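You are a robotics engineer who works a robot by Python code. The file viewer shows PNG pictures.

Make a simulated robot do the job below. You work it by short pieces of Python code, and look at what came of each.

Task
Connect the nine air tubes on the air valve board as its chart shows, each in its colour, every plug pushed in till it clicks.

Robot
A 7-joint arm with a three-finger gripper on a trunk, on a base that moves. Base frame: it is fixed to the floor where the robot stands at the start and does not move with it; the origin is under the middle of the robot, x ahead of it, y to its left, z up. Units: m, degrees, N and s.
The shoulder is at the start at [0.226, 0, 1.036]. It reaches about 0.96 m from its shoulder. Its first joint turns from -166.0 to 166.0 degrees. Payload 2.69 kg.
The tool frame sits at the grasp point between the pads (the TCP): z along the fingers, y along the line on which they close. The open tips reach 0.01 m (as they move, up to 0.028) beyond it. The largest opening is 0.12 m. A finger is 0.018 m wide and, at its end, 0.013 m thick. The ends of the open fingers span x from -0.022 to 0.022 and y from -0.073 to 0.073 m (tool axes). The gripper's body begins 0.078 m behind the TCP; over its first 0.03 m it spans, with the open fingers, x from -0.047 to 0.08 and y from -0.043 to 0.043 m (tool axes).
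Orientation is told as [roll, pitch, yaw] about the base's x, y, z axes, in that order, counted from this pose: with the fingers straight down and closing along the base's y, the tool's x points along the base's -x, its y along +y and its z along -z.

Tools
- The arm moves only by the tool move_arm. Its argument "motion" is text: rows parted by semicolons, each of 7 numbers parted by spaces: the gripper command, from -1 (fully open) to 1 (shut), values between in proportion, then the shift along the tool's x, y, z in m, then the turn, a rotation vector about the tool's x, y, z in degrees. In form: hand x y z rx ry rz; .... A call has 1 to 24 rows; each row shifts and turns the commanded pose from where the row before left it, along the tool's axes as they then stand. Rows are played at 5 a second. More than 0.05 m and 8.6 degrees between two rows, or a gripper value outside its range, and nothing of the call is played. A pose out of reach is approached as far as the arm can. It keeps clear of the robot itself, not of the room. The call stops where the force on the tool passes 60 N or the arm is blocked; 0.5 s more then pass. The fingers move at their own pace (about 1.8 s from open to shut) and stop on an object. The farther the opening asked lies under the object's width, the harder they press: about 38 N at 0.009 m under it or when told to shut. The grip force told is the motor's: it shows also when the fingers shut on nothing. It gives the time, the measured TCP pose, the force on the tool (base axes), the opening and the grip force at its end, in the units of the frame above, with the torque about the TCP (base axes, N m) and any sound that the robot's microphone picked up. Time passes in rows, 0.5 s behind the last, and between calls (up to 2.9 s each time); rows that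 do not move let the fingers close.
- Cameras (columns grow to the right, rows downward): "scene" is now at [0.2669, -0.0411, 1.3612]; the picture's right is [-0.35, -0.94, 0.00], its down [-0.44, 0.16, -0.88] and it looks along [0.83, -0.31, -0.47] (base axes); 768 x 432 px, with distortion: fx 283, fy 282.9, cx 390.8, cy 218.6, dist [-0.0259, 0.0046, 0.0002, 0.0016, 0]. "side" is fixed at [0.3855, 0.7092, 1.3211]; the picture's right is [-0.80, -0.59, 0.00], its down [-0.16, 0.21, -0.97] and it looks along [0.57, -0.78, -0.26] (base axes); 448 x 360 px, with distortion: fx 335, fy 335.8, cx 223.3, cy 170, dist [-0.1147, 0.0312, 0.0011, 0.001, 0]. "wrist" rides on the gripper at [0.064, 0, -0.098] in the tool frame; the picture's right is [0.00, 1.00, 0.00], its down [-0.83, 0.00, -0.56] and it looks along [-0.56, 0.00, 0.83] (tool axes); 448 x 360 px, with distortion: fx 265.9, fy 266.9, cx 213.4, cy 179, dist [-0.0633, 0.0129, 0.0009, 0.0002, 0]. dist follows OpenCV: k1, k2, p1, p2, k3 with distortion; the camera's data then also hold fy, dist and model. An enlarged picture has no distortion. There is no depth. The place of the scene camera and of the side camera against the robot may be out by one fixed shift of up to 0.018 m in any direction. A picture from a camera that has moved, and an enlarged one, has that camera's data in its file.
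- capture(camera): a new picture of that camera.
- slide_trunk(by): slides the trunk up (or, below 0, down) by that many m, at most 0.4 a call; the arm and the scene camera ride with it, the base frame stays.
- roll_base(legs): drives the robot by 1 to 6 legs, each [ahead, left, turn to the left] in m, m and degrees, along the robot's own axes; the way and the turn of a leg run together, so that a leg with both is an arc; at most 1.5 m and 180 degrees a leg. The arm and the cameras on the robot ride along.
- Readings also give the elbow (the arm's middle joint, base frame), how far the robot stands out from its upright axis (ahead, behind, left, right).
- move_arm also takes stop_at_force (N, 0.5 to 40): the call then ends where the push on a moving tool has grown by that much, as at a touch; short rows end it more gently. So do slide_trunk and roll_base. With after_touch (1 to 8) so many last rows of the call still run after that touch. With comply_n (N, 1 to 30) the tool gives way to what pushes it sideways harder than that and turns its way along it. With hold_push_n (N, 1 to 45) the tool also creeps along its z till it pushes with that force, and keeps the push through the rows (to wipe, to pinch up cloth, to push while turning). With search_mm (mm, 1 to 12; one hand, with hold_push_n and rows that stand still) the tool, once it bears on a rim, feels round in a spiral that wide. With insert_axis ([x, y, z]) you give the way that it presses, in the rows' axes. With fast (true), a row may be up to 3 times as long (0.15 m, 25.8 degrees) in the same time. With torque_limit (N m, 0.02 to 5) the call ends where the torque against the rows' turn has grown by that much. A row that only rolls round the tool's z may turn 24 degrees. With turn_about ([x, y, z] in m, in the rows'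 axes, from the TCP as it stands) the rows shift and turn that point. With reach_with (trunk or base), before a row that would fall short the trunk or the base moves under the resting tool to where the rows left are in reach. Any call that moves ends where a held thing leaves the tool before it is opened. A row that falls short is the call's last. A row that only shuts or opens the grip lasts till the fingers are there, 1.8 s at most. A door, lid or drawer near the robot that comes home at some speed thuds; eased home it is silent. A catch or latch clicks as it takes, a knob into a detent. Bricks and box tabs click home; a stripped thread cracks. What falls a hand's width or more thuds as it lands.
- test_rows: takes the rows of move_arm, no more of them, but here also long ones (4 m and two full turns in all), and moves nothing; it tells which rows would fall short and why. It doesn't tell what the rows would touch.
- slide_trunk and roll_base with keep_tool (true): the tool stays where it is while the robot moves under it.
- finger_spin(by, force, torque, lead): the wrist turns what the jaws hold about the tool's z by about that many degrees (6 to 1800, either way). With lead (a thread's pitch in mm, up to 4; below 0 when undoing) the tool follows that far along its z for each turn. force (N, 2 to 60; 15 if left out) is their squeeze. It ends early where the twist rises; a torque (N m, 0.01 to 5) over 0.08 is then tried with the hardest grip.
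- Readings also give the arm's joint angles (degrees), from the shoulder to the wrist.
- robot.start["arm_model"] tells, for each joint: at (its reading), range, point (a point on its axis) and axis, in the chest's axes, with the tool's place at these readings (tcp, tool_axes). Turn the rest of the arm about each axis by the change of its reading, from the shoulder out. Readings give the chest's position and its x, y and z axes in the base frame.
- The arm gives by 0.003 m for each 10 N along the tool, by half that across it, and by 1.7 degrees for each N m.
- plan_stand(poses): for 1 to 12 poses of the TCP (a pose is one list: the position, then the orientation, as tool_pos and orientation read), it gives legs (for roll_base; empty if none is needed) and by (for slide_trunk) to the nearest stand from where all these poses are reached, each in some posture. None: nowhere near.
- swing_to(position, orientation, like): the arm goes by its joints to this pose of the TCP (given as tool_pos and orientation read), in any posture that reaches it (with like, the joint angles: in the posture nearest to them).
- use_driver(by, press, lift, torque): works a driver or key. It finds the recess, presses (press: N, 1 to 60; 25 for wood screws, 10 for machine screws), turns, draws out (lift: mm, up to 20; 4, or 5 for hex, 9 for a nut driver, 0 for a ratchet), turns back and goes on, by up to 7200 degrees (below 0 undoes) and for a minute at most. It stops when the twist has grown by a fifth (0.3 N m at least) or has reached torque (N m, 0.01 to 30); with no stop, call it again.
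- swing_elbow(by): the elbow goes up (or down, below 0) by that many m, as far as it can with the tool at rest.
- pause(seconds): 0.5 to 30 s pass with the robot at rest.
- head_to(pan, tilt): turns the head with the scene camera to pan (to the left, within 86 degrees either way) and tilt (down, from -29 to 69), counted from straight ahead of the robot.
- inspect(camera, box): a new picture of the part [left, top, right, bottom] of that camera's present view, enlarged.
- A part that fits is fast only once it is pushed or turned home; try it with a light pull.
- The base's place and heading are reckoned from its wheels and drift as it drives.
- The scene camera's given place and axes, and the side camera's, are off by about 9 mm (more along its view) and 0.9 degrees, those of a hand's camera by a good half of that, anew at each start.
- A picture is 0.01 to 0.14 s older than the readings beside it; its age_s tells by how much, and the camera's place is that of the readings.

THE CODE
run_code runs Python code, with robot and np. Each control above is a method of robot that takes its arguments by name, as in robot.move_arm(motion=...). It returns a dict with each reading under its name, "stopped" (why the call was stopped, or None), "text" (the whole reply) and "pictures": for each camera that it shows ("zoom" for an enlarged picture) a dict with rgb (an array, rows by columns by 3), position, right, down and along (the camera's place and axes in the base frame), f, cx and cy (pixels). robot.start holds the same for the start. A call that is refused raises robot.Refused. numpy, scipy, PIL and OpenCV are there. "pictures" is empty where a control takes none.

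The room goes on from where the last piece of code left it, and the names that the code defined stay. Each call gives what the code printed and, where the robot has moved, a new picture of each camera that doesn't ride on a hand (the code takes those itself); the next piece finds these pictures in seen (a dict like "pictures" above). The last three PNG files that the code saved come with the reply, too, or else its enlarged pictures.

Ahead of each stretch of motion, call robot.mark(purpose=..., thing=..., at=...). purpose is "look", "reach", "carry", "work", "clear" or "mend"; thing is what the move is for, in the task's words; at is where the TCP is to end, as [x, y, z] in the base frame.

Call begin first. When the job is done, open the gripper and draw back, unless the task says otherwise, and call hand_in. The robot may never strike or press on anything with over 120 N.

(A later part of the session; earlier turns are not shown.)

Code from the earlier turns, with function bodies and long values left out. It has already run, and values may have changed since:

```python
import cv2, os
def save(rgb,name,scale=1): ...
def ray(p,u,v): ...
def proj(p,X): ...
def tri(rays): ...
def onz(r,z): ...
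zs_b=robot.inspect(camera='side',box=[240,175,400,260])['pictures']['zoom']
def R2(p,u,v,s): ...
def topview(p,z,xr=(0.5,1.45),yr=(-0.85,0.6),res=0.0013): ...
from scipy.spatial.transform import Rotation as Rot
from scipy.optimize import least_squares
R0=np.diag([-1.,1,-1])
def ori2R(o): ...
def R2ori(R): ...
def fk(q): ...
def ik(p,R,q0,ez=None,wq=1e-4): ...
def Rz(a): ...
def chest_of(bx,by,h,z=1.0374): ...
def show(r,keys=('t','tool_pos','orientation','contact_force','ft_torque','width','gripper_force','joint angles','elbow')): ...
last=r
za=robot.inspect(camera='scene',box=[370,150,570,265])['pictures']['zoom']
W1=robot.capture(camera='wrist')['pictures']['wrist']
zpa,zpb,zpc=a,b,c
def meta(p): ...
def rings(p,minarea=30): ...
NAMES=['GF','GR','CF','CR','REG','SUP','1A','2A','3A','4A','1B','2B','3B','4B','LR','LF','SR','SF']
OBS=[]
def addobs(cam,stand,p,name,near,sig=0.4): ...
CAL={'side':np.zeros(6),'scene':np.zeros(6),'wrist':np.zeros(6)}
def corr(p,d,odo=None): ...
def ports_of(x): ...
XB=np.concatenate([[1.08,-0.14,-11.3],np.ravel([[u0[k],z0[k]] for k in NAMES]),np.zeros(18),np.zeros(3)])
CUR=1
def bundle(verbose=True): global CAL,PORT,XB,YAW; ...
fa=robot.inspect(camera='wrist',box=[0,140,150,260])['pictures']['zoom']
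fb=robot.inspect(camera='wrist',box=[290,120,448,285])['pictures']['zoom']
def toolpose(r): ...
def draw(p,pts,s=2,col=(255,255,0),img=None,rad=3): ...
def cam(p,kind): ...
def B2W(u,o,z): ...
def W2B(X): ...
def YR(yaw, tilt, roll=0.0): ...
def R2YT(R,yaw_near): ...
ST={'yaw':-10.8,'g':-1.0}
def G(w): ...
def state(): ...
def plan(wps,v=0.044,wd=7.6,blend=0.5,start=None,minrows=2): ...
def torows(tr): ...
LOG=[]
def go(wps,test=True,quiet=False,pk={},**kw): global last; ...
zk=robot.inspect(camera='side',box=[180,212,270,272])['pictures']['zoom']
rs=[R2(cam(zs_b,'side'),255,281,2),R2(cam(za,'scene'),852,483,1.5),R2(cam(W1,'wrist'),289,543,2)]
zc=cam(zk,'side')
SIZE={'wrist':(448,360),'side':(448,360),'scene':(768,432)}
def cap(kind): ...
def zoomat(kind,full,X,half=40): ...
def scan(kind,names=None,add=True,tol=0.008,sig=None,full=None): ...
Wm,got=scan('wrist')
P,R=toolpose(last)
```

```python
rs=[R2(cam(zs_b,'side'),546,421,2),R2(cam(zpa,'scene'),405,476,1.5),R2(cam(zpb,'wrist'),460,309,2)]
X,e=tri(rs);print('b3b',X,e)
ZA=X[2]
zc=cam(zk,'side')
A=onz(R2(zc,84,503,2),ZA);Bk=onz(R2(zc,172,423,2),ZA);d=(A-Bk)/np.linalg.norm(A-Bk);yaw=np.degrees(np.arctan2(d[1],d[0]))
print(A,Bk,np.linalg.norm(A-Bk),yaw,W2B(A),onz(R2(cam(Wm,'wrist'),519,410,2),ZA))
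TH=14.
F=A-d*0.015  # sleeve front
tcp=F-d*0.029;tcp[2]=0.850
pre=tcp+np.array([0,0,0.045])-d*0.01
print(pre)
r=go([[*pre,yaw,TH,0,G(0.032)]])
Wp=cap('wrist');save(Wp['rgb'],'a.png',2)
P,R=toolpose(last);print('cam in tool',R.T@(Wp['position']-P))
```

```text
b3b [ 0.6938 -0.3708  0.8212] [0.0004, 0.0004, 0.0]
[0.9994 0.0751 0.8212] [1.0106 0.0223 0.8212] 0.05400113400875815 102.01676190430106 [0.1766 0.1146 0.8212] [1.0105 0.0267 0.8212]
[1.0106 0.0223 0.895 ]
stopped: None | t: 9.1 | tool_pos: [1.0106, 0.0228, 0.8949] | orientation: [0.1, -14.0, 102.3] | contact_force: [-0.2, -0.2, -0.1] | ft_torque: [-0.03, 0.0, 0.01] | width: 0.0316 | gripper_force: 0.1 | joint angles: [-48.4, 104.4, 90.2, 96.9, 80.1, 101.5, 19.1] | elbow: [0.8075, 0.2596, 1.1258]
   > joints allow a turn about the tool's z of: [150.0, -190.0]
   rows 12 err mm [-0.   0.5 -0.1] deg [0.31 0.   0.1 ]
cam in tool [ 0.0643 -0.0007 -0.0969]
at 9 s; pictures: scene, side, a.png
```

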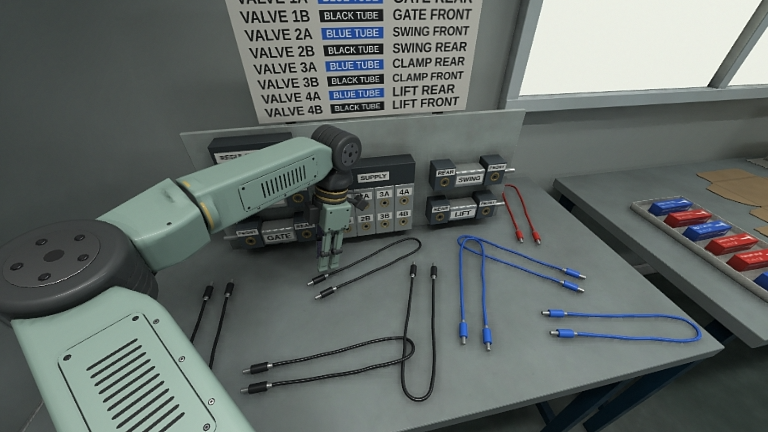

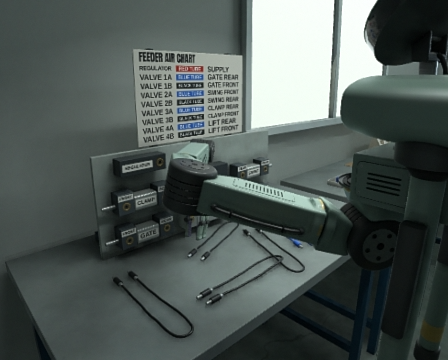

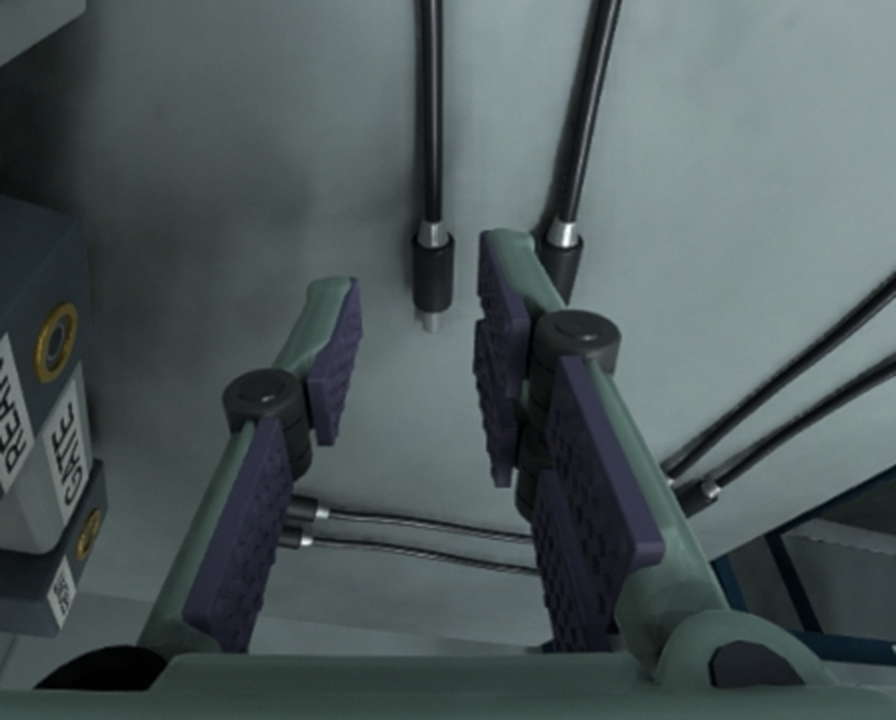

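```python
_,got=scan('wrist',full=Wp);_=scan('scene')
s=bundle()
zg=robot.inspect(camera='scene',box=[240,160,420,305])['pictures']['zoom']
zf=robot.inspect(camera='wrist',box=[150,100,290,212])['pictures']['zoom']
P,R=toolpose(last)
pts=[P+R@np.array([x,y,z]) for y,xs in ((0.016,(.022,.004,-.004,-.022)),(-0.016,(.009,-.009))) for x in xs for z in (0.028,)]
body=[P+R@np.array([x,0.043,z]) for x in (-0.047,0,0.047) for z in (-0.078,-0.108)]
im=draw(cam(zg,'scene'),pts+body,s=2.5,rad=2)
save(im[:,450:1500],'a.png');save(draw(cam(zf,'wrist'),pts),'b.png')
```

```text
wrist {'GF': (np.float64(3.5), np.float64(4.1)), 'GR': (np.float64(3.6), np.float64(4.1))} size [0.993 0.993]
scene {'GF': (np.float64(-0.0), np.float64(0.4)), 'GR': (np.float64(0.1), np.float64(0.4)), 'CR': (np.float64(0.1), np.float64(0.3)), '3A': (np.float64(0.1), np.float64(-0.0)), '4A': (np.float64(0.1), np.float64(0.1)), '2B': (np.float64(0.2), np.float64(0.1)), '3B': (np.float64(0.1), np.float64(0.1)), '4B': (np.float64(0.2), np.float64(0.2)), 'LR': (np.float64(0.1), np.float64(0.2)), 'LF': (np.float64(0.1), np.float64(0.4)), 'SR': (np.float64(0.2), np.float64(0.1)), 'SF': (np.float64(0.2), np.float64(0.1))} size [1.001 1.    1.011 1.005 1.006 1.004 1.005 1.008 1.006 1.006 1.014 1.007]
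origin,yaw [ 1.0748 -0.1143 -9.673 ]
{'side': array([ 0.0021,  0.0043, -0.0008,  0.0036, -0.0125,  0.0019]), 'scene': array([-0.0077,  0.0116,  0.0109,  0.0006, -0.021 , -0.0166]), 'wrist': array([ 0.0013, -0.004 , -0.003 ,  0.0004,  0.0079,  0.0004])} [-0.0004  0.0014 -0.1098]
GF 0.2989 0.8766; GR 0.1694 0.8760; CF 0.2990 0.9810; CR 0.1695 0.9806; REG 0.1815 1.0893; SUP 0.0644 1.0132; 1A 0.0717 0.9402; 2A 0.0239 0.9402; 3A -0.0240 0.9403; 4A -0.0719 0.9402; 1B 0.0718 0.8757; 2B 0.0239 0.8756; 3B -0.0239 0.8757; 4B -0.0718 0.8755; LR -0.1699 0.8755; LF -0.3001 0.8750; SR -0.1702 0.9797; SF -0.3003 0.9797
side rms(sig) 0.3508996248070006
scene rms(sig) 0.3531897894403202
wrist rms(sig) 0.35433363884276503
sd origin [0.0014 0.0015 0.2982] z 0.005254815165301221 wrist [0.0018 0.004  0.0035 0.0038 0.0047 0.0039]
at 9 s; pictures: a.png, b.png
```

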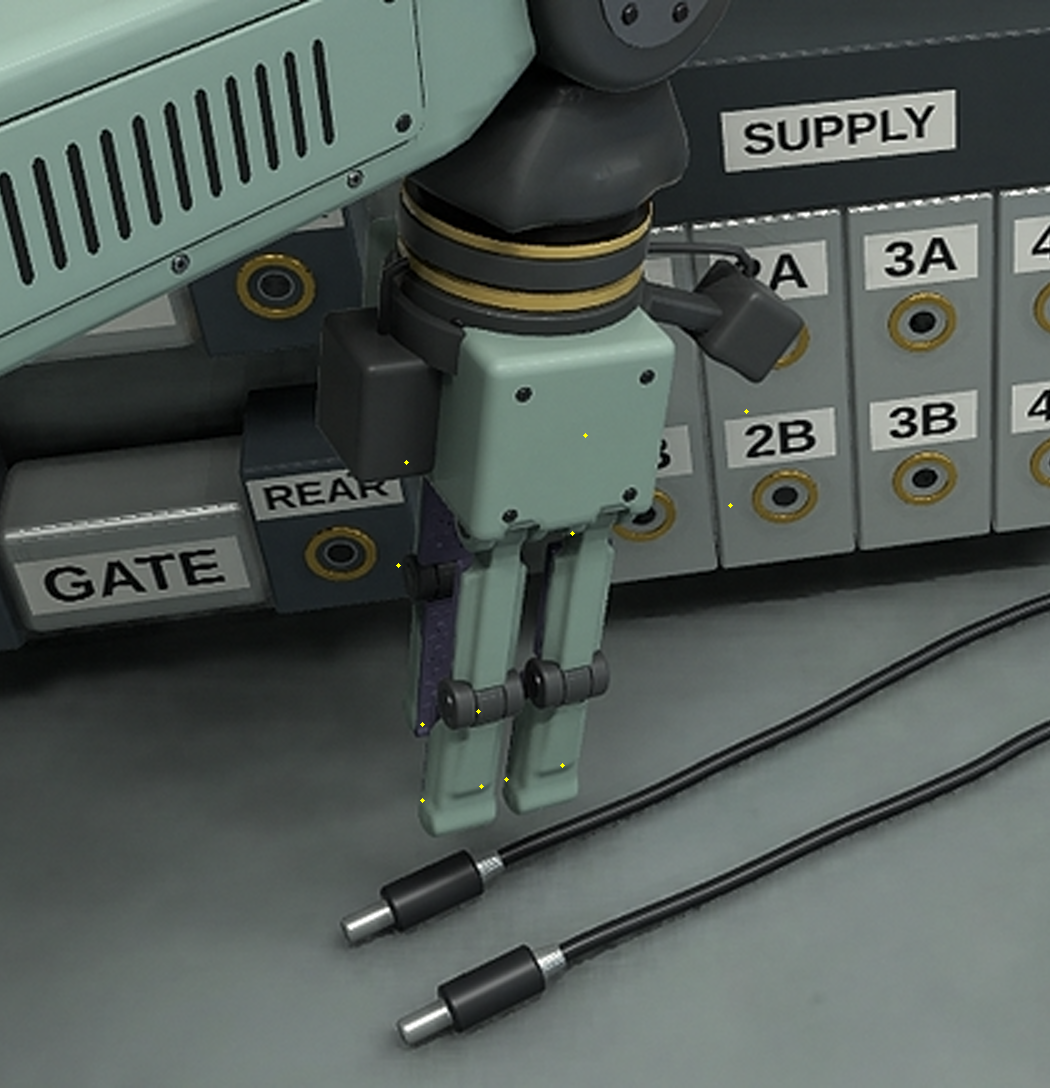

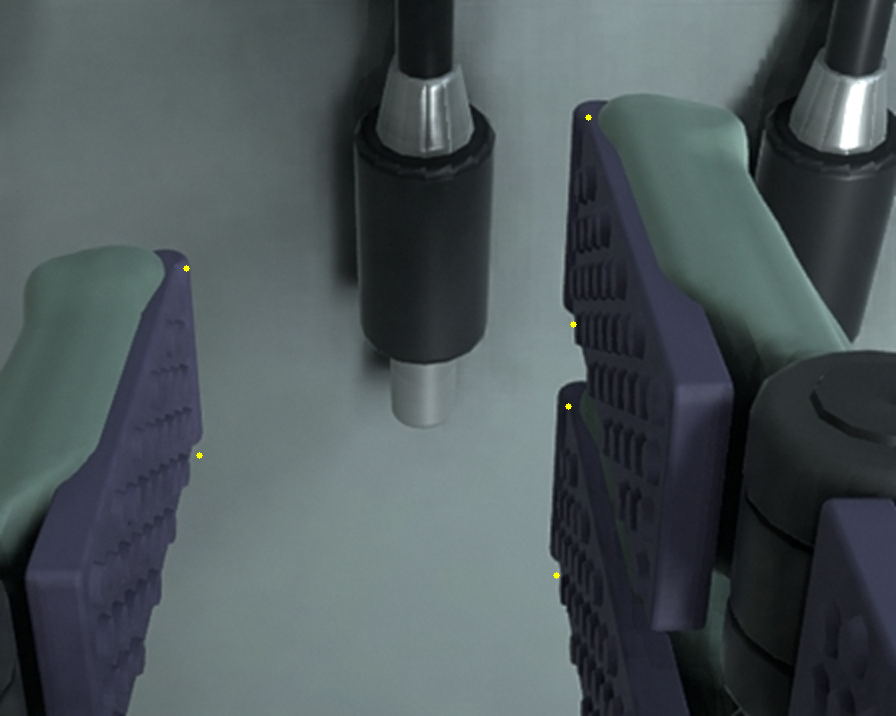

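```python
from scipy.ndimage import map_coordinates, gaussian_filter
P,R=toolpose(last);cg=cam(zg,'scene')
def toolray(c,u,v,s,P=P,R=R):
    o,d=R2(c,u,v,s);return R.T@(o-P),R.T@d
def ony(r,y): o,d=r;return o+d*(y-o[1])/d[1]
for nm,a,b in (('low front',(356,478),(318,424)),('up front',(364,368),(323,312))):
    ra,rb=toolray(cg,a[0]+450,a[1],2.5),toolray(cg,b[0]+450,b[1],2.5)
    s_=least_squares(lambda x:(ony(ra,x[0])-ony(rb,-x[0]))[[0,2]],[0.02]);print(nm,ony(ra,s_.x[0]),ony(rb,-s_.x[0]))
print('finger tip outer',ony(toolray(cg,432+450,836,2.5),0.027),ony(toolray(cg,578+450,800,2.5),0.027))
# finger corners seen by the hand camera
def fing(p,P,R,lst):
    c=cam(p,'wrist')
    for (u,v),y in lst: print('   ',ony(toolray(c,u,v,2,P,R),y))
# plug outline model: (s, r) rings per convex part
PARTS={'pin':[(0.0,0.004),(0.014,0.004),(0.015,0.003)],'sleeve':[(-0.030,0.0070),(-0.029,0.008),(-0.001,0.008),(0.0,0.0070)],'cone':[(-0.038,0.0035),(-0.030,0.005)]}
def axis(yaw,pitch): 
    y,p=np.radians([yaw,pitch]);return np.array([np.cos(y)*np.cos(p),np.sin(y)*np.cos(p),np.sin(p)])
_a=np.linspace(0,2*np.pi,72,endpoint=False)
def ring3(F,a,s,r,ang=_a):
    e1=np.cross(a,[0,0,1.]);e1/=np.linalg.norm(e1);e2=np.cross(e1,a)
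    s=np.atleast_1d(s)[:,None];r=np.atleast_1d(r)[:,None]
    return F+a*s+r*(np.cos(ang)[:,None]*e1+np.sin(ang)[:,None]*e2)
def outline(c,F,a,step=5):
    """sample points (s,r,ang) on the visible outline, with image normals"""
    H={};info={}
    for k,rg in PARTS.items():
        X=np.vstack([ring3(F,a,s,r) for s,r in rg]);prm=np.array([(s,r,t) for s,r in rg for t in _a])
        uv=proj(c,X);idx=cv2.convexHull(uv.astype(np.float32),returnPoints=False)[:,0]
        H[k]=uv[idx].astype(np.float32);info[k]=X[idx]
    behind=(np.array(c['position'])-F)@a
    order={'pin':['sleeve'] if behind<0 else [],'cone':['sleeve'] if behind>-0.03 else [],'sleeve':(['cone'] if behind<-0.03 else [])+(['pin'] if behind>0 else [])}
    out=[];nrm=[];part=[]
    for k in PARTS:
        h=H[k];X=info[k];n=len(h);cen=h.mean(0);acc=0
        for i in range(n):
            p,q=h[i],h[(i+1)%n];L=np.linalg.norm(q-p)
            if L<1e-6: continue
            t=(q-p)/L;nn=np.array([t[1],-t[0]]);nn*=np.sign(nn@(p-cen))
            while acc<L:
                w=acc/L;uv=p+(q-p)*w;acc+=step
                if any(cv2.pointPolygonTest(H[o],(float(uv[0]),float(uv[1])),True)>-2 for o in order[k]): continue
                out.append(X[i]*(1-w)+X[(i+1)%n]*w);nrm.append(nn);part.append(k)
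            acc-=L
    return np.array(out),np.array(nrm),np.array(part)
def frameof(a):
    e1=np.cross(a,[0,0,1.]);e1/=np.linalg.norm(e1);return np.stack([a,e1,np.cross(e1,a)],1)
def fitplug(views,F,yaw,pitch=0.,sz=0.0003,sp=0.5,sxy=0.01,sy=10,wins=(0.003,0.002,0.0012,0.0007,0.0005),mask=None):
    x0=np.array([*F,yaw,pitch],float);x=x0.copy()
    ims=[[gaussian_filter(np.log(v['rgb'][...,ch].astype(float)+20),0.9) for ch in range(3)] for v in views]
    for win in wins:
        data=[]
        for c,im in zip(views,ims):
            a=axis(*x[3:]);X,N,part=outline(c,x[:3],a);uv=proj(c,X)
            pxm=c['f']/((x[:3]-c['position'])@c['along']);w=max(win*pxm,2)
            t=np.arange(-w,w+.01,0.25);pp=uv[:,None,:]+N[:,None,:]*t[None,:,None]
            g=0
            for ch in im: 
                pr=map_coordinates(ch,[pp[...,1],pp[...,0]],order=1,mode='nearest');g=g+np.gradient(pr,axis=1)**2
            g=np.sqrt(g)*4;gw=g*np.exp(-(t/w)**2*0.7);j=gw.argmax(1);st=g[np.arange(len(j)),j]
            Hh,Ww=im[0].shape
            ok=(st>0.035)&(j>0)&(j<len(t)-1)&(uv[:,0]>2)&(uv[:,0]<Ww-3)&(uv[:,1]>2)&(uv[:,1]<Hh-3)
            if mask is not None: ok&=mask((X-x[:3])@a,part)
            data.append((c,((X-x[:3])@frameof(a))[ok],N[ok],(uv+N*t[j][:,None])[ok],pxm,ok.mean()))
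        def f(y):
            e=[((proj(c,y[:3]+L@frameof(axis(*y[3:])).T)-T)*N).sum(1)/pxm/0.0002 for c,L,N,T,pxm,_ in data]
            return np.concatenate(e)
        def ff(y):
            e=f(y);e=np.sign(e)*np.sqrt(np.log1p(e*e))
            return np.concatenate([e*0.35,(y-x0)/[sxy,sxy,sz,sy,sp]])
        x=least_squares(ff,x,x_scale=[.001,.001,.001,1,1]).x
    e=f(x)
    return x,dict(inl=round(float((abs(e)<1.5).mean()),2),found=[round(d[5],2) for d in data],med=round(float(np.median(abs(e))*0.2),3))
def drawplug(c,x,s=2,img=None,col=(255,255,0)):
    X,N,_=outline(c,x[:3],axis(*x[3:]));return draw(c,X,s=s,img=img,col=col,rad=1)
print('w=.0316');fing(zf,P,R,[((574,104),.0158),((564,310),.0158),((559,386),.0158),((550,559),.0158),((189,256),-.0158),((202,438),-.0158)])
cw=cam(zf,'wrist')
F0=onz(R2(cw,424,345,2),0.824);print(F0)
x,inf=fitplug([cw],F0,102,sz=0.01,sp=0.1);print('wrist only',x,inf)
x2,inf=fitplug([cw,cg],x[:3],102,sz=0.01,sp=0.1);print('wrist+scene',x2,inf)
save(drawplug(cw,x),'a.png');save(drawplug(cg,x,s=3)[900:1300,850:1350],'b.png',2)
```

```text
low front [-0.0472  0.0137 -0.0853] [-0.0472 -0.0137 -0.0853]
up front [-0.0474  0.0146 -0.1183] [-0.0473 -0.0146 -0.1184]
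finger tip outer [-0.023   0.027   0.0319] [0.0225 0.027  0.0327]
w=.0316
    [0.0199 0.0158 0.0363]
    [0.0024 0.0158 0.0337]
    [-0.0052  0.0158  0.0336]
    [-0.0227  0.0158  0.0315]
    [ 0.0095 -0.0158  0.0291]
    [-0.0081 -0.0158  0.0293]
[0.9964 0.065  0.824 ]
wrist only [  0.9945   0.0726   0.8121 103.4937  -0.0047] {'inl': 0.91, 'found': [np.float64(0.88)], 'med': 0.084}
wrist+scene [  0.9945   0.0726   0.8122 103.5633  -0.0062] {'inl': 0.77, 'found': [np.float64(0.9), np.float64(0.55)], 'med': 0.105}
at 9 s; pictures: a.png, b.png
```

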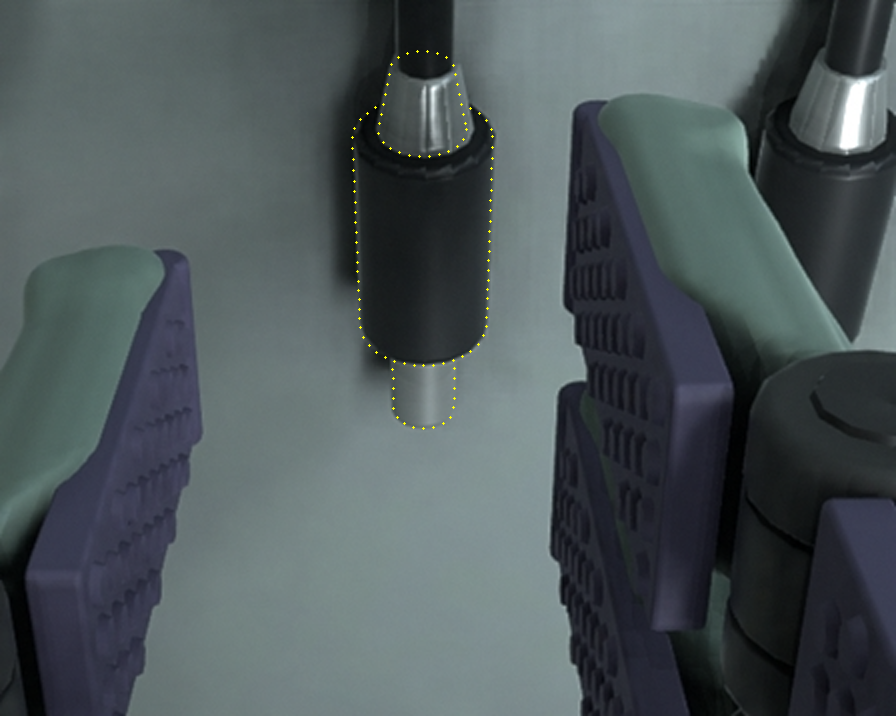

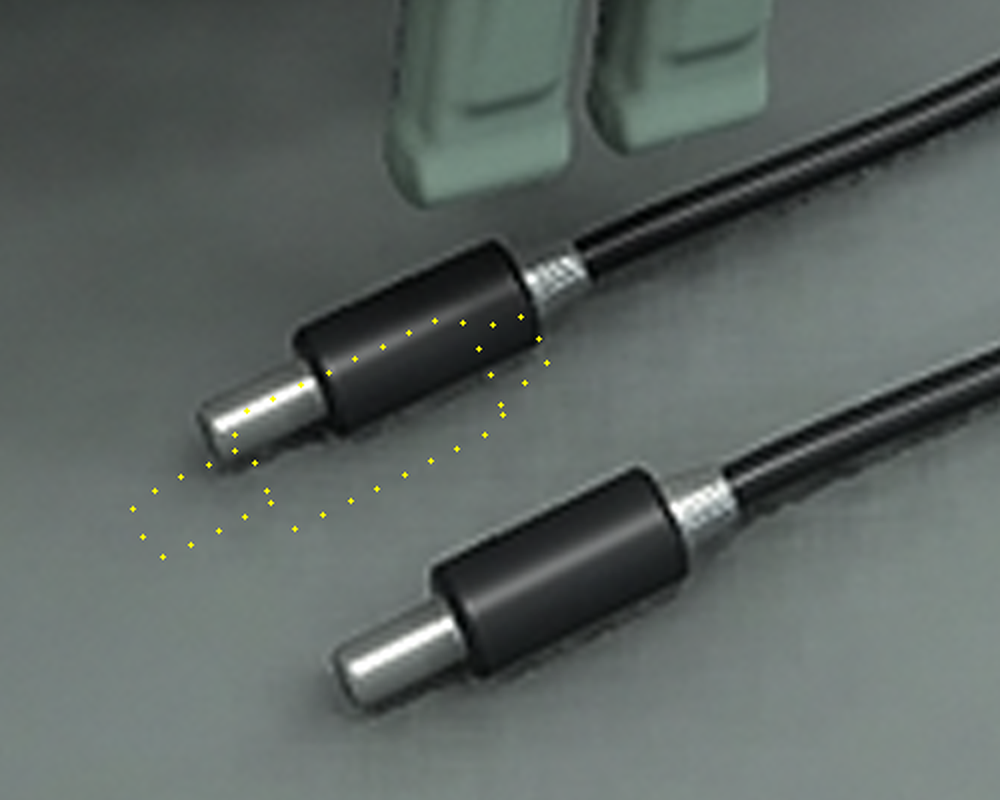

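```python
CIT=[np.array(v) for v in ([0.0642,-0.0015,-0.0959],[0.0632,-0.0021,-0.0969],[0.0639,0.0001,-0.0958],[0.0643,-0.0007,-0.0969])]
def intool(p):
    q=meta(p);q['position']=np.mean(CIT,0);q['right']=np.array([0,1.,0]);a=np.radians(33.74)
    q['down']=np.array([-np.cos(a),0,-np.sin(a)]);q['along']=np.array([-np.sin(a),0,np.cos(a)]);return q
FOBS=[]
def addf(p,w,zt,lst):
    for (u,v),x,sg in lst: FOBS.append((intool(p),np.array([x,sg*w/2,zt]),sg,(u+.5)/2-.5,(v+.5)/2-.5))
e_=0.0004
addf(zf,0.032,0.0278,[((574,104),.022-e_,1),((564,310),.004+e_,1),((559,386),-.004-e_,1),((550,559),-.022+e_,1),((189,256),.009-e_,-1),((202,438),-.009+e_,-1)])
addf(fb,0.12,0.010,[((377,52),.022-e_,1),((340,195),.004+e_,1),((323,252),-.004-e_,1),((291,368),-.022+e_,1)])
addf(fa,0.12,0.010,[((518,106),.009-e_,-1),((571,280),-.009+e_,-1)])
XB=np.concatenate([XB[:60],[0,0,0]])
def bundle(verbose=True):
    global XB,PORT,YAW,CAL
    views=sorted({(o[1],)+tuple(np.round(o[2]['position'],4)) for o in OBS if o[0]=='wrist'})
    vi=[views.index((o[1],)+tuple(np.round(o[2]['position'],4))) if o[0]=='wrist' else -1 for o in OBS]
    groups={}
    for i,o in enumerate(OBS): groups.setdefault((o[0],o[1],)+tuple(np.round(o[2]['position'],4))+tuple(np.round(o[2]['along'],4)),[]).append(i)
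    G_=[(OBS[ix[0]],ix,np.array([NAMES.index(OBS[i][3]) for i in ix]),np.array([[(OBS[i][4]-OBS[i][2]['cx'])/OBS[i][2]['f'],(OBS[i][5]-OBS[i][2]['cy'])/OBS[i][2]['f']] for i in ix]),np.array([OBS[i][6]/OBS[i][2]['f'] for i in ix])) for ix in groups.values()]
    def f(x):
        Pp=np.array(list(ports_of(x).values()));e=np.zeros((len(OBS),2))
        cal={'side':x[39:45],'scene':x[45:51],'wrist':x[51:57]}
        for o,ix,ni,uv,sg in G_:
            q=corr(o[2],cal[o[0]],x[57:60] if o[1]==0 else None);pos=q['position']
            if o[0]=='wrist': pos=pos+x[63+3*vi[ix[0]]:66+3*vi[ix[0]]]
            D=Pp[ni]-pos;z=D@q['along'];e[ix]=(np.stack([D@q['right']/z,D@q['down']/z],1)-uv)/sg[:,None]
        ef=[]
        for m,X,sg,u,v in FOBS:
            q=corr(m,cal['wrist']);X=X+np.array([0,sg*x[60],x[61] if X[2]>0.02 else x[62]]);ef+=list((proj(q,X)[0]-(u,v))/2.0)
        pr=np.concatenate([x[39:42]/0.02,x[42:45]/0.015,x[45:48]/0.012,x[48:51]/0.012,x[51:54]/0.004,x[54:57]/0.007,x[57:59]/0.01,x[59:60]/0.7,x[60:63]/[0.001,0.0006,0.0006],x[63:]/0.0004])
        U=dict(zip(NAMES,x[3:39:2]));Z=dict(zip(NAMES,x[4:39:2]))
        reg=[U[k]-v for k,v in {'GF':.3,'CF':.3,'GR':.17,'CR':.17,'LR':-.17,'SR':-.17,'LF':-.3,'SF':-.3,'1A':.072,'1B':.072,'2A':.024,'2B':.024,'3A':-.024,'3B':-.024,'4A':-.072,'4B':-.072}.items()]
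        reg+=[Z[k]-Z['1B'] for k in ('2B','3B','4B','GF','GR','LR','LF')]+[Z[k]-Z['1A'] for k in ('2A','3A','4A')]+[Z[k]-Z['CF'] for k in ('CR','SR','SF')]
        return np.concatenate([e.ravel(),ef,pr,np.array(reg)/1e-4])
    x0=np.concatenate([XB[:63],np.zeros(3*len(views))])
    s=least_squares(f,x0,loss='soft_l1',x_scale=np.concatenate([[.01,.01,1],np.full(36,.01),np.full(18,.01),[.01,.01,1],np.full(len(x0)-60,.001)]));XB=s.x
    PORT=ports_of(XB);YAW=XB[2]
    CAL={'side':XB[39:45],'scene':XB[45:51],'wrist':XB[51:57]}
    if verbose:
        print('origin,yaw',XB[:3]);print(CAL,XB[57:63]);print('view offs mm',np.round(XB[63:]*1000,1))
        print('; '.join(f'{k} {XB[3+2*i]:.4f} {XB[4+2*i]:.4f}' for i,k in enumerate(NAMES) if k in('GF','CF','REG','SUP','1A')))
        e=s.fun[:2*len(OBS)].reshape(-1,2)
        print({c_:round(float(np.sqrt(np.mean(e[[o[0]==c_ for o in OBS]]**2))),2) for c_ in CAL},'fingers',np.round(s.fun[2*len(OBS):2*len(OBS)+2*len(FOBS)],1))
        C=np.linalg.pinv(s.jac.T@s.jac);sd_=np.sqrt(np.diag(C));print('sd origin',sd_[:3],'z',sd_[4],'wrist',sd_[51:57])
    return s
s=bundle()
cw=cam(zf,'wrist');cg=cam(zg,'scene')
def R3(c,u,v): return ray(c,(u/2+850+.25)/3-.5,(v/2+900+.25)/3-.5)
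print('sleeve mid',tri([R2(cw,424,240,2),R3(cg,417,337)]))
print('cone end',tri([R2(cw,425,63,2),R3(cg,580,264)]))
print('pin end',tri([R2(cw,423,410,2),R3(cg,218,437)]))
```

```text
origin,yaw [  1.0741  -0.1153 -10.0347]
{'side': array([ 0.0007,  0.0013, -0.0068,  0.0041, -0.01  ,  0.0022]), 'scene': array([-0.0082,  0.0076,  0.0072, -0.0021, -0.0184, -0.0151]), 'wrist': array([ 0.003 , -0.0017, -0.0068,  0.004 ,  0.0025,  0.0035])} [ 0.0015 -0.0003  0.006  -0.0003 -0.0001  0.0001]
view offs mm [-0.1  0.1 -0.1  0.1 -0.1  0.4 -0.  -0.  -0.3]
GF 0.3000 0.8787; CF 0.3000 0.9836; REG 0.1819 1.0927; SUP 0.0646 1.0166; 1A 0.0720 0.9434
{'side': 0.35, 'scene': 0.42, 'wrist': 0.57} fingers [-0.   1.1 -0.2 -1.6 -0.2  2.  -0.2 -1.2  0.1  0.9  0.3 -0.5  0.7  0.3  0.2 -0.9  0.   0.6  0.2 -0.7 -0.1  0.7 -0.3 -1. ]
sd origin [0.0007 0.0008 0.1432] z 0.0009718707567871066 wrist [0.0004 0.0004 0.0007 0.0023 0.0022 0.0022]
sleeve mid (array([0.9993, 0.0493, 0.826 ]), [0.0001, 0.0001])
cone end (array([1.0043, 0.0274, 0.8252]), [0.0002, 0.0002])
pin end (array([0.9932, 0.0756, 0.8255]), [0.0002, 0.0002])
at 9 s; pictures: none, as the robot has not moved
```

```python
def setparts(Rs,Ls,Rp,Lp,Rc=0.005,Lc=0.0075):
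    global PARTS
    PARTS={'pin':[(0.0,Rp),(Lp-0.001,Rp),(Lp,Rp-0.001)],'sleeve':[(-Ls,Rs-0.001),(-Ls+0.001,Rs),(-0.001,Rs),(0.0,Rs-0.001)],'cone':[(-Ls-Lc,0.0033),(-Ls,Rc)]}
cz=cam(zpb,'wrist')
for Rs,Ls,Rp,Lp in [(0.0075,0.028,0.00375,0.014),(0.00725,0.027,0.00375,0.014),(0.0075,0.028,0.00375,0.015),(0.0075,0.028,0.004,0.014),(0.007,0.026,0.0035,0.014)]:
    setparts(Rs,Ls,Rp,Lp)
    F0=np.array([0.9963,0.0625,0.8255])
    x,inf=fitplug([cw],F0,103.5,sz=0.01,sp=0.1);x2,inf2=fitplug([cw,cg],F0,103.5,sz=0.01,sp=0.1)
    xb,infb=fitplug([cz],onz(R2(cz,618,345,2),0.8255),68,sz=0.01,sp=0.1)
    print(Rs,Ls,Rp,Lp,x,inf['med'],'|',x2,inf2['med'],'|',xb,infb['med'])
setparts(0.0075,0.028,0.00375,0.014)
x,inf=fitplug([cw,cg],F0,103.5,sz=0.01,sp=0.1)
xb,infb=fitplug([cz],onz(R2(cz,618,345,2),0.8255),68,sz=0.0003,sp=0.1)
save(drawplug(cw,x),'a.png');save(drawplug(cg,x,s=3)[900:1300,850:1350],'b.png',2);save(drawplug(cz,xb),'c.png')
```

```text
0.0075 0.028 0.00375 0.014 [  0.9966   0.0615   0.8265 102.8822  -0.0008] 0.042 | [  0.9965   0.062    0.8259 102.7941   0.0022] 0.09 | [ 0.6989 -0.3527  0.8248 65.775  -0.0007] 0.064
0.00725 0.027 0.00375 0.014 [  0.9976   0.0573   0.8312 102.8256  -0.0007] 0.058 | [  0.9964   0.062    0.8262 102.3816  -0.0019] 0.099 | [ 0.6965 -0.3514  0.8331 65.7603 -0.0009] 0.037
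0.0075 0.028 0.00375 0.015 [  0.9964   0.0619   0.8258 103.0959  -0.0054] 0.076 | [  0.9964   0.062    0.8258 102.9271  -0.0023] 0.093 | [ 0.6989 -0.3527  0.8245 65.8488 -0.0012] 0.061
0.0075 0.028 0.004 0.014 [  0.9965   0.0617   0.8262 102.9839  -0.0018] 0.034 | [  0.9964   0.062    0.8259 102.9137   0.0021] 0.062 | [ 0.699  -0.3528  0.8245 65.6138 -0.0005] 0.04
0.007 0.026 0.0035 0.014 [  0.9985   0.0534   0.8355 102.6871   0.0031] 0.061 | [  0.9962   0.0626   0.826  104.6862  -0.0034] 0.172 | [ 0.6939 -0.3499  0.8416 66.1616 -0.0001] 0.049
at 9 s; pictures: a.png, b.png, c.png
```

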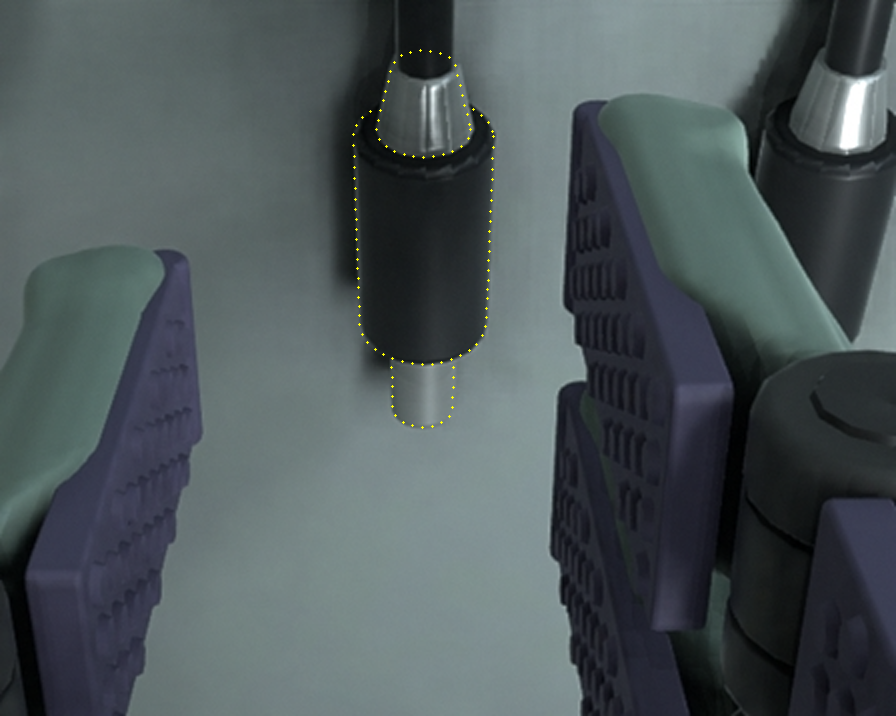

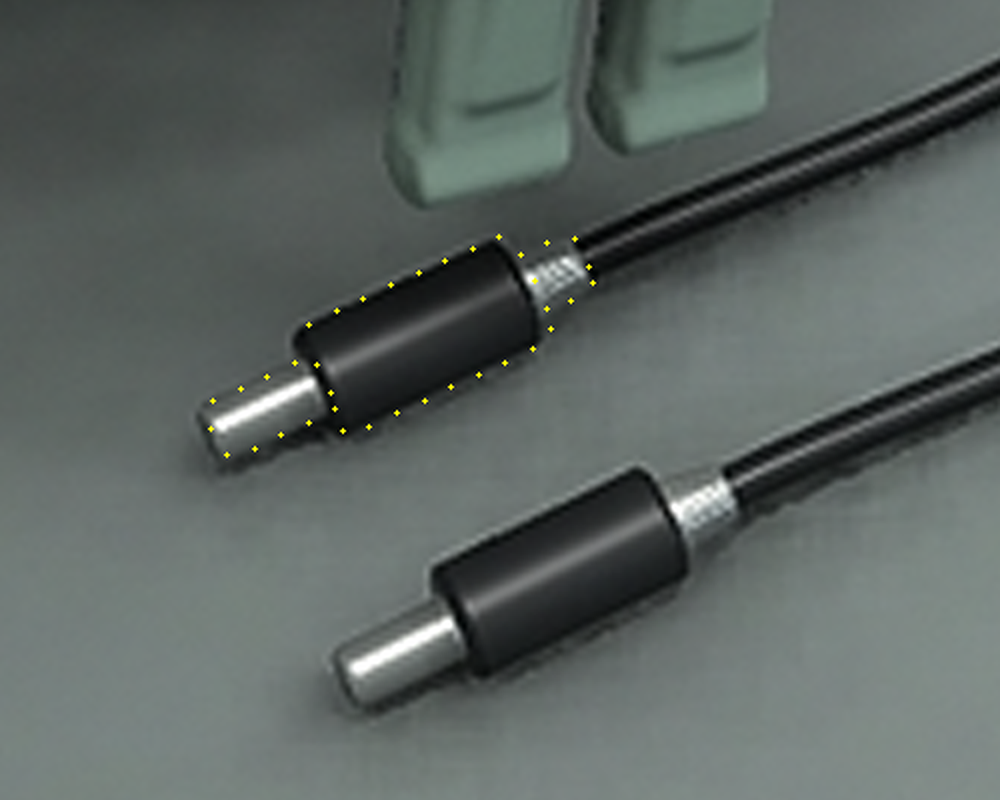

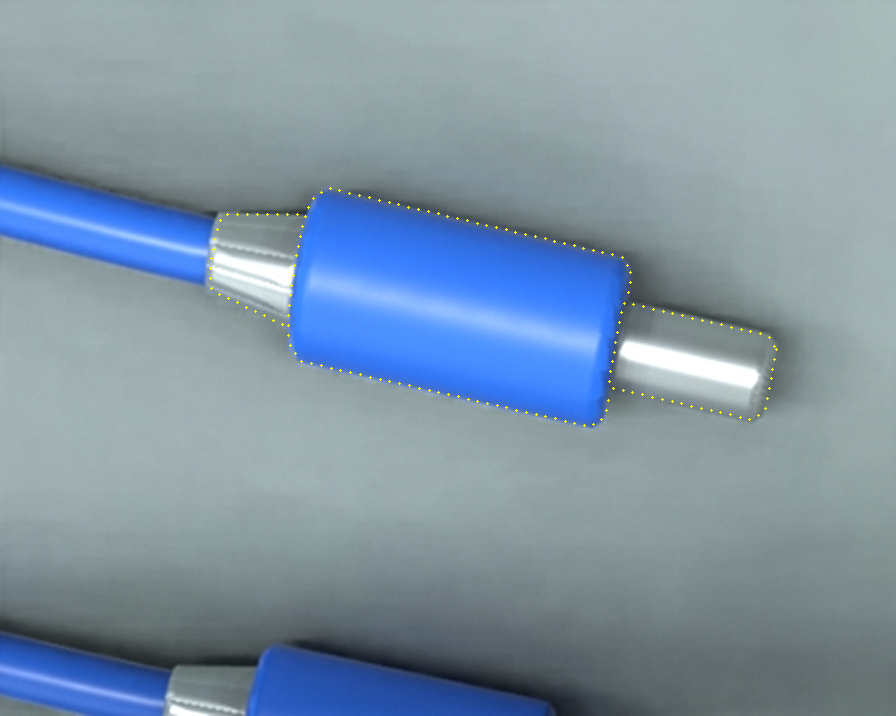

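```python
setparts(0.0075,0.028,0.004,0.014)
ZA=0.826;ZT=0.8185
c=corr(intool(Wm),CAL['wrist'])
for (u,v),y in (((561,238),.036),((554,297),.036),((282,287),-.036),((289,340),-.036)): print(ony(R2(c,u,v,2),y))
x,inf=fitplug([cw,cg],F0,103.5,sz=0.01,sp=0.1)
def grasp_tcp(x,th,s0=-0.0005,zt=0.0278,clr=0.0):
    t=np.radians(th);a=axis(x[3],0)
    p=x[:3]+a*(s0-zt*np.sin(t)-0.022*np.cos(t));p[2]=ZT+clr+zt*np.cos(t)+0.022*np.sin(t);return p
g=grasp_tcp(x,TH);print(x,g);PL=x
robot.mark(purpose='reach',thing='black tube, first plug',at=list(g))
tr1=plan([[*(g+[0,0,0.02]),x[3],TH,0,G(0.028)],[*(g+[0,0,0.003]),x[3],TH,0,G(0.026)]],pk={}) if False else plan([[*(g+[0,0,0.02]),x[3],TH,0,G(0.028)],[*(g+[0,0,0.003]),x[3],TH,0,G(0.026)]],v=0.015)
tr2=plan([[*(g+[0,0,-0.0015]),x[3],TH,0,G(0.026)]],v=0.001,start=tr1[-1])
def play(tr,quiet=False,**kw):
    global last
    rows=torows(tr);r=robot.move_arm(motion='; '.join(rows),**kw);last=r
    ST['yaw']=tr[-1][3];ST['g']=tr[-1][6];s_=state();LOG.append((tr[-1],s_,r))
    if not quiet: show(r);print('   rows',len(rows),'err mm',np.round((s_[:3]-tr[-1][:3])*1000,1),'deg',np.round(s_[3:6]-tr[-1][3:6],2))
    return r
r=play(np.vstack([tr1,tr2[1:]]),stop_at_force=2.5)
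Wp=cap('wrist');P,R=toolpose(last);CIT.append(R.T@(Wp['position']-P));print(CIT[-1])
zf2=robot.inspect(camera='wrist',box=[150,100,290,212])['pictures']['zoom']
zg2=robot.inspect(camera='scene',box=[262,232,390,304])['pictures']['zoom']
save(drawplug(cam(zf2,'wrist'),x),'a.png');save(zg2['rgb'],'b.png',1.3)
```

```text
[0.0209 0.036  0.0262]
[0.0049 0.036  0.0251]
[ 0.0078 -0.036   0.0258]
[-0.0076 -0.036   0.0242]
[  0.9964   0.062    0.8259 102.9137   0.0021] [1.0028 0.0341 0.8508]
stopped: stopped in row 7: the force on the tool changed by as much as was asked; the commanded pose now lies on the row's line, as far along as the tool got | t: 12.0 | tool_pos: [1.0029, 0.0341, 0.8519] | orientation: [0.1, -14.0, 102.6] | contact_force: [-0.7, 0.8, -0.1] | ft_torque: [0.02, 0.01, 0.01] | width: 0.0265 | gripper_force: 0.0 | joint angles: [-50.4, 101.0, 92.7, 100.1, 83.6, 99.0, 17.6] | elbow: [0.8068, 0.2725, 1.1036]
   > joints allow a turn about the tool's z of: [150.0, -190.0]
   > stopped in row 7: the force on the tool changed by as much as was asked; the commanded pose now lies on the row's line, as far along as the tool got
   rows 11 err mm [ 0.1 -0.   2.6] deg [-0.29  0.    0.1 ]
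[ 0.0654 -0.0006 -0.0981]
at 12 s; pictures: scene, side, a.png, b.png
```

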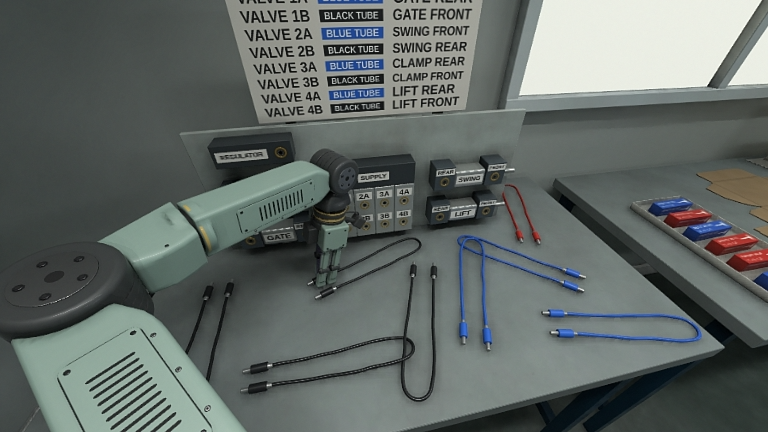

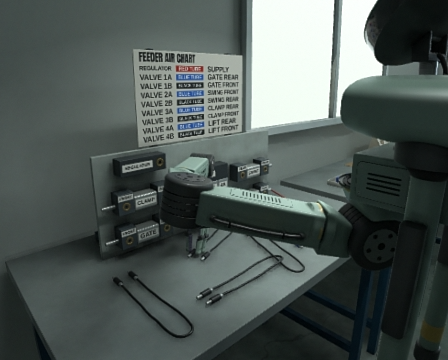

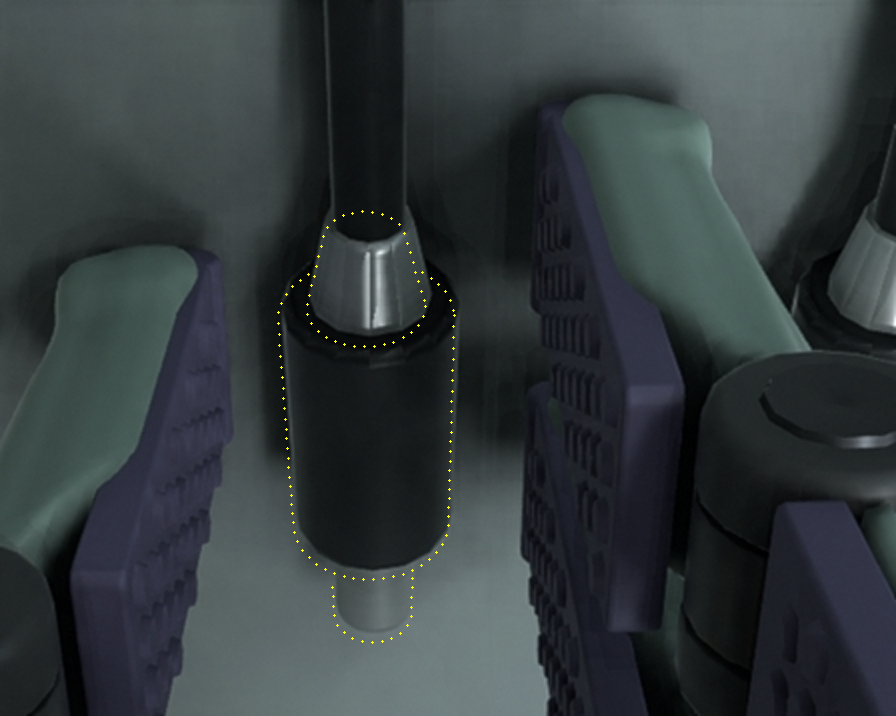

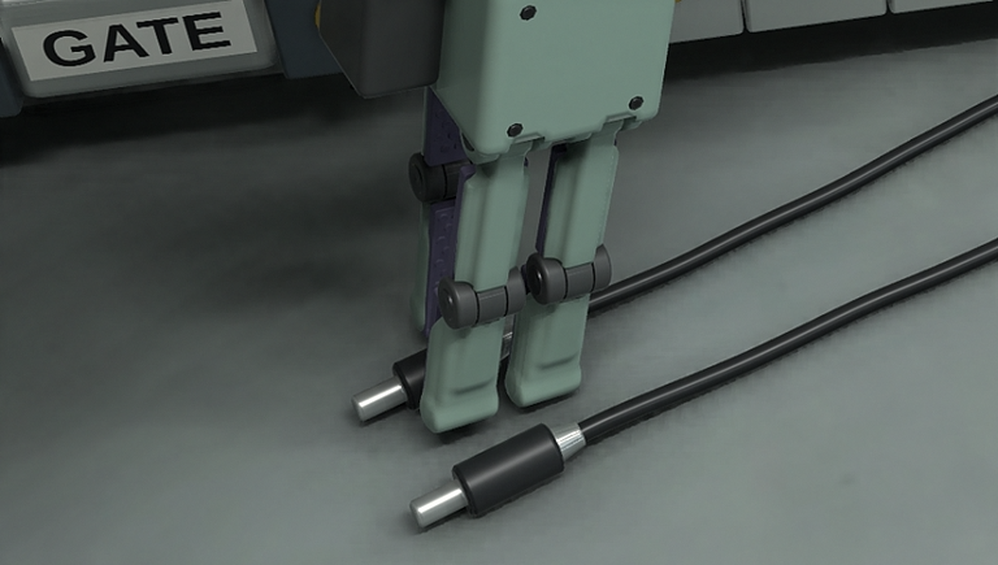

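```python
GC=G(0.004)
r=robot.move_arm(motion=f'{GC:.3f} 0 0 0 0 0 0; {GC:.3f} 0 0 0 0 0 0');last=r;ST['g']=GC;show(r)
def wz(box=[170,110,256,179]): return robot.inspect(camera='wrist',box=box)['pictures']['zoom']
def tcam(p): return {**corr(intool(p),CAL['wrist']),'rgb':p['rgb']}
zh=wz([160,105,266,190])
zg2=robot.inspect(camera='scene',box=[262,232,390,304])['pictures']['zoom']
save(zh['rgb'],'a.png',2);save(zg2['rgb'],'b.png',1.3)
P,R=toolpose(last);CIT.append(R.T@(zh['position']-P));print(CIT[-1])
```

```text
stopped: None | t: 13.2 | tool_pos: [1.0029, 0.0341, 0.8519] | orientation: [0.1, -14.0, 102.6] | contact_force: [0.3, -0.2, 0.1] | ft_torque: [-0.01, 0.01, -0.01] | width: 0.0138 | gripper_force: 33.0 | joint angles: [-50.4, 101.0, 92.7, 100.1, 83.6, 98.9, 17.6] | elbow: [0.8068, 0.2725, 1.1036]
   > mean force: [-0.03, -0.22, 0.03]
   > joints allow a turn about the tool's z of: [150.0, -190.0]
[ 0.0654 -0.0006 -0.0981]
at 13 s; pictures: scene, side, a.png, b.png
```

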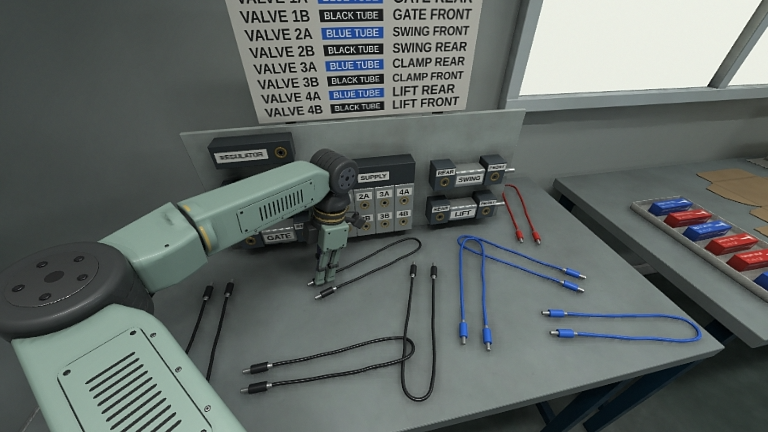

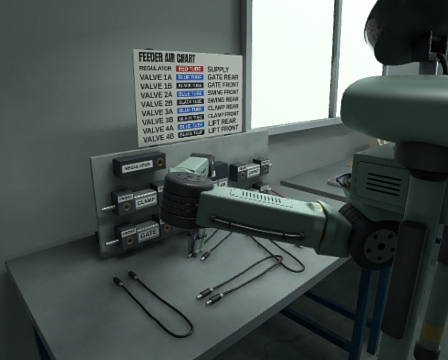

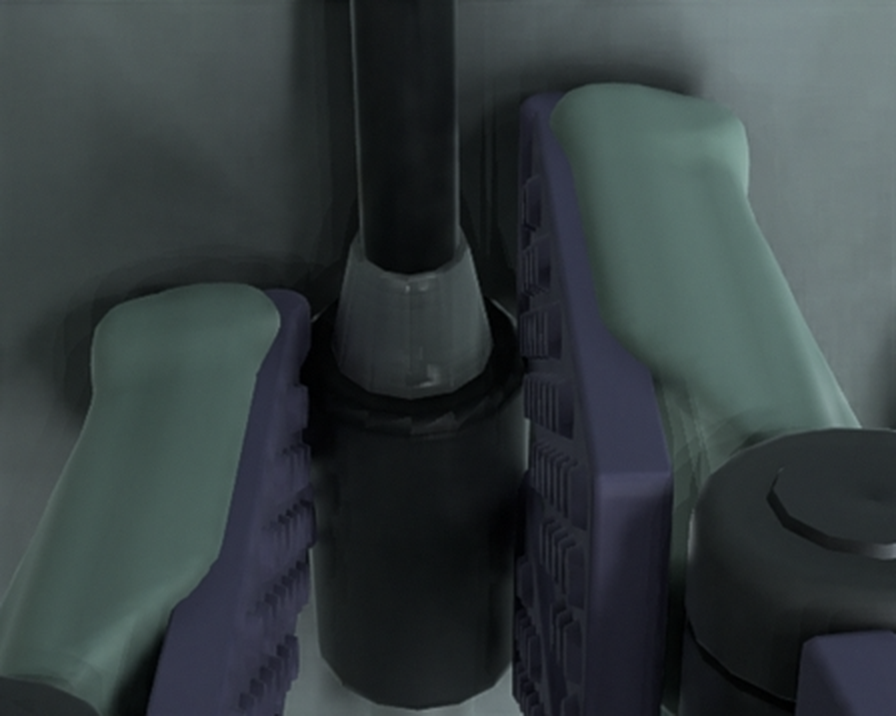

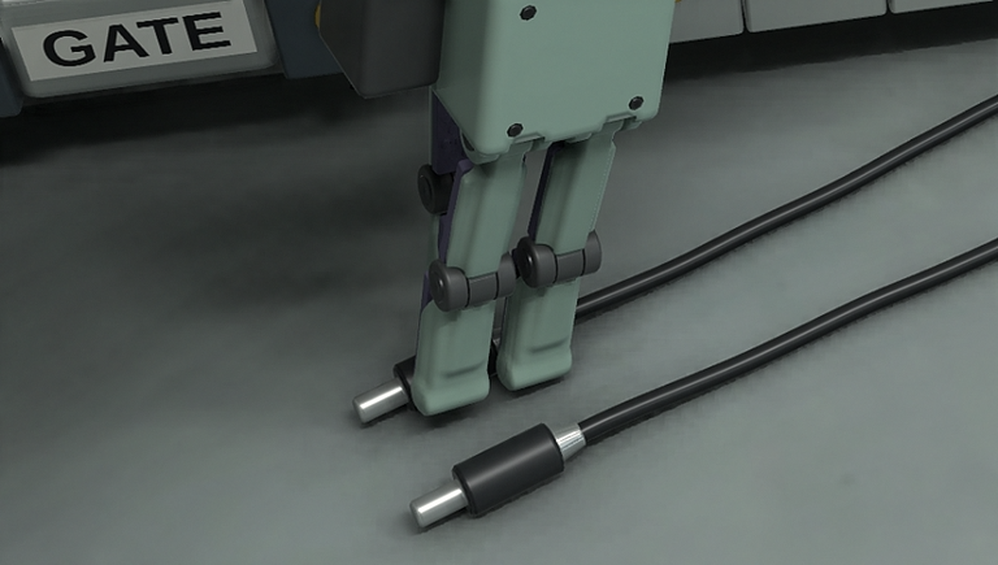

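```python
def hcam(p,th):
    q=tcam(p);M=YR(0,th)
    for k in('position','right','down','along'): q[k]=M@q[k]
    return q
HB=[160,118,266,203]
def inhand(th,x0=None,sz=0.001,sp=3,show_='h.png'):
    z=wz(HB);c=hcam(z,th)
    if x0 is None: x0=np.array([0.0285,0,-0.0255,0,0])
    x,inf=fitplug([c],x0[:3],x0[3],x0[4],sz=sz,sp=sp,sxy=0.003,sy=3,wins=(0.002,0.0012,0.0007,0.0005),mask=lambda s,part:~((part=='sleeve')&(s<-0.003)&(s>-0.026)))
    if show_: save(drawplug(c,x),show_)
    return x,inf,z
H,inf,z=inhand(TH);print(H,inf)
def tcp_for(name,gap,H,th,du=0,dz=0):
    """TCP waypoint with the sleeve's front 'gap' before the port's face and the plug along the port"""
    yaw=YAW-H[3];tilt=th-H[4]
    Rr=YR(yaw,tilt);off=Rr@YR(0,th).T@H[:3]
    n=Rz(YAW)@[1,0,0];l=Rz(YAW)@[0,1,0]
    return np.array([*(PORT[name]-n*gap+l*du+[0,0,dz]-off),yaw,tilt,0,ST['g']])
H0=H.copy();H0[3:]=0
t=tcp_for('1B',0.026,H0,TH);print(t)
robot.mark(purpose='carry',thing='black tube plug to VALVE 1B',at=list(tcp_for('1B',0,H0,TH)[:3]))
s0=state()
r=go([[*(s0[:3]+[-0.003,0,0.03]),s0[3]-4,TH,0,GC],[*B2W(0.085,0.10,0.908),10,TH,0,GC],t])
H,inf,z=inhand(TH,H);print(H,inf)
Wp=cap('wrist');save(Wp['rgb'],'a.png',2)
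```

```text
[ 0.027   0.0002 -0.026   0.4778 -0.9014] {'inl': 0.93, 'found': [np.float64(0.67)], 'med': 0.09}
[  1.0344  -0.0354   0.9046 -10.0347  14.       0.       0.9333]
stopped: None | t: 17.0 | tool_pos: [1.0335, -0.0364, 0.9049] | orientation: [0.0, -14.3, -10.0] | contact_force: [0.5, 0.6, -1.0] | ft_torque: [0.0, -0.03, 0.05] | width: 0.0143 | gripper_force: 32.9 | joint angles: [-53.0, 98.9, 82.3, 106.7, 91.2, 86.6, 124.4] | elbow: [0.7973, 0.2871, 1.0968]
   > joints allow a turn about the tool's z of: [40.0, -300.0]
   rows 17 err mm [-0.9 -1.   0.3] deg [0.03 0.3  0.  ]
[ 0.0276  0.0003 -0.0265  0.8621 -0.5755] {'inl': 0.91, 'found': [np.float64(0.69)], 'med': 0.078}
at 18 s; pictures: scene, side, h.png, a.png
```

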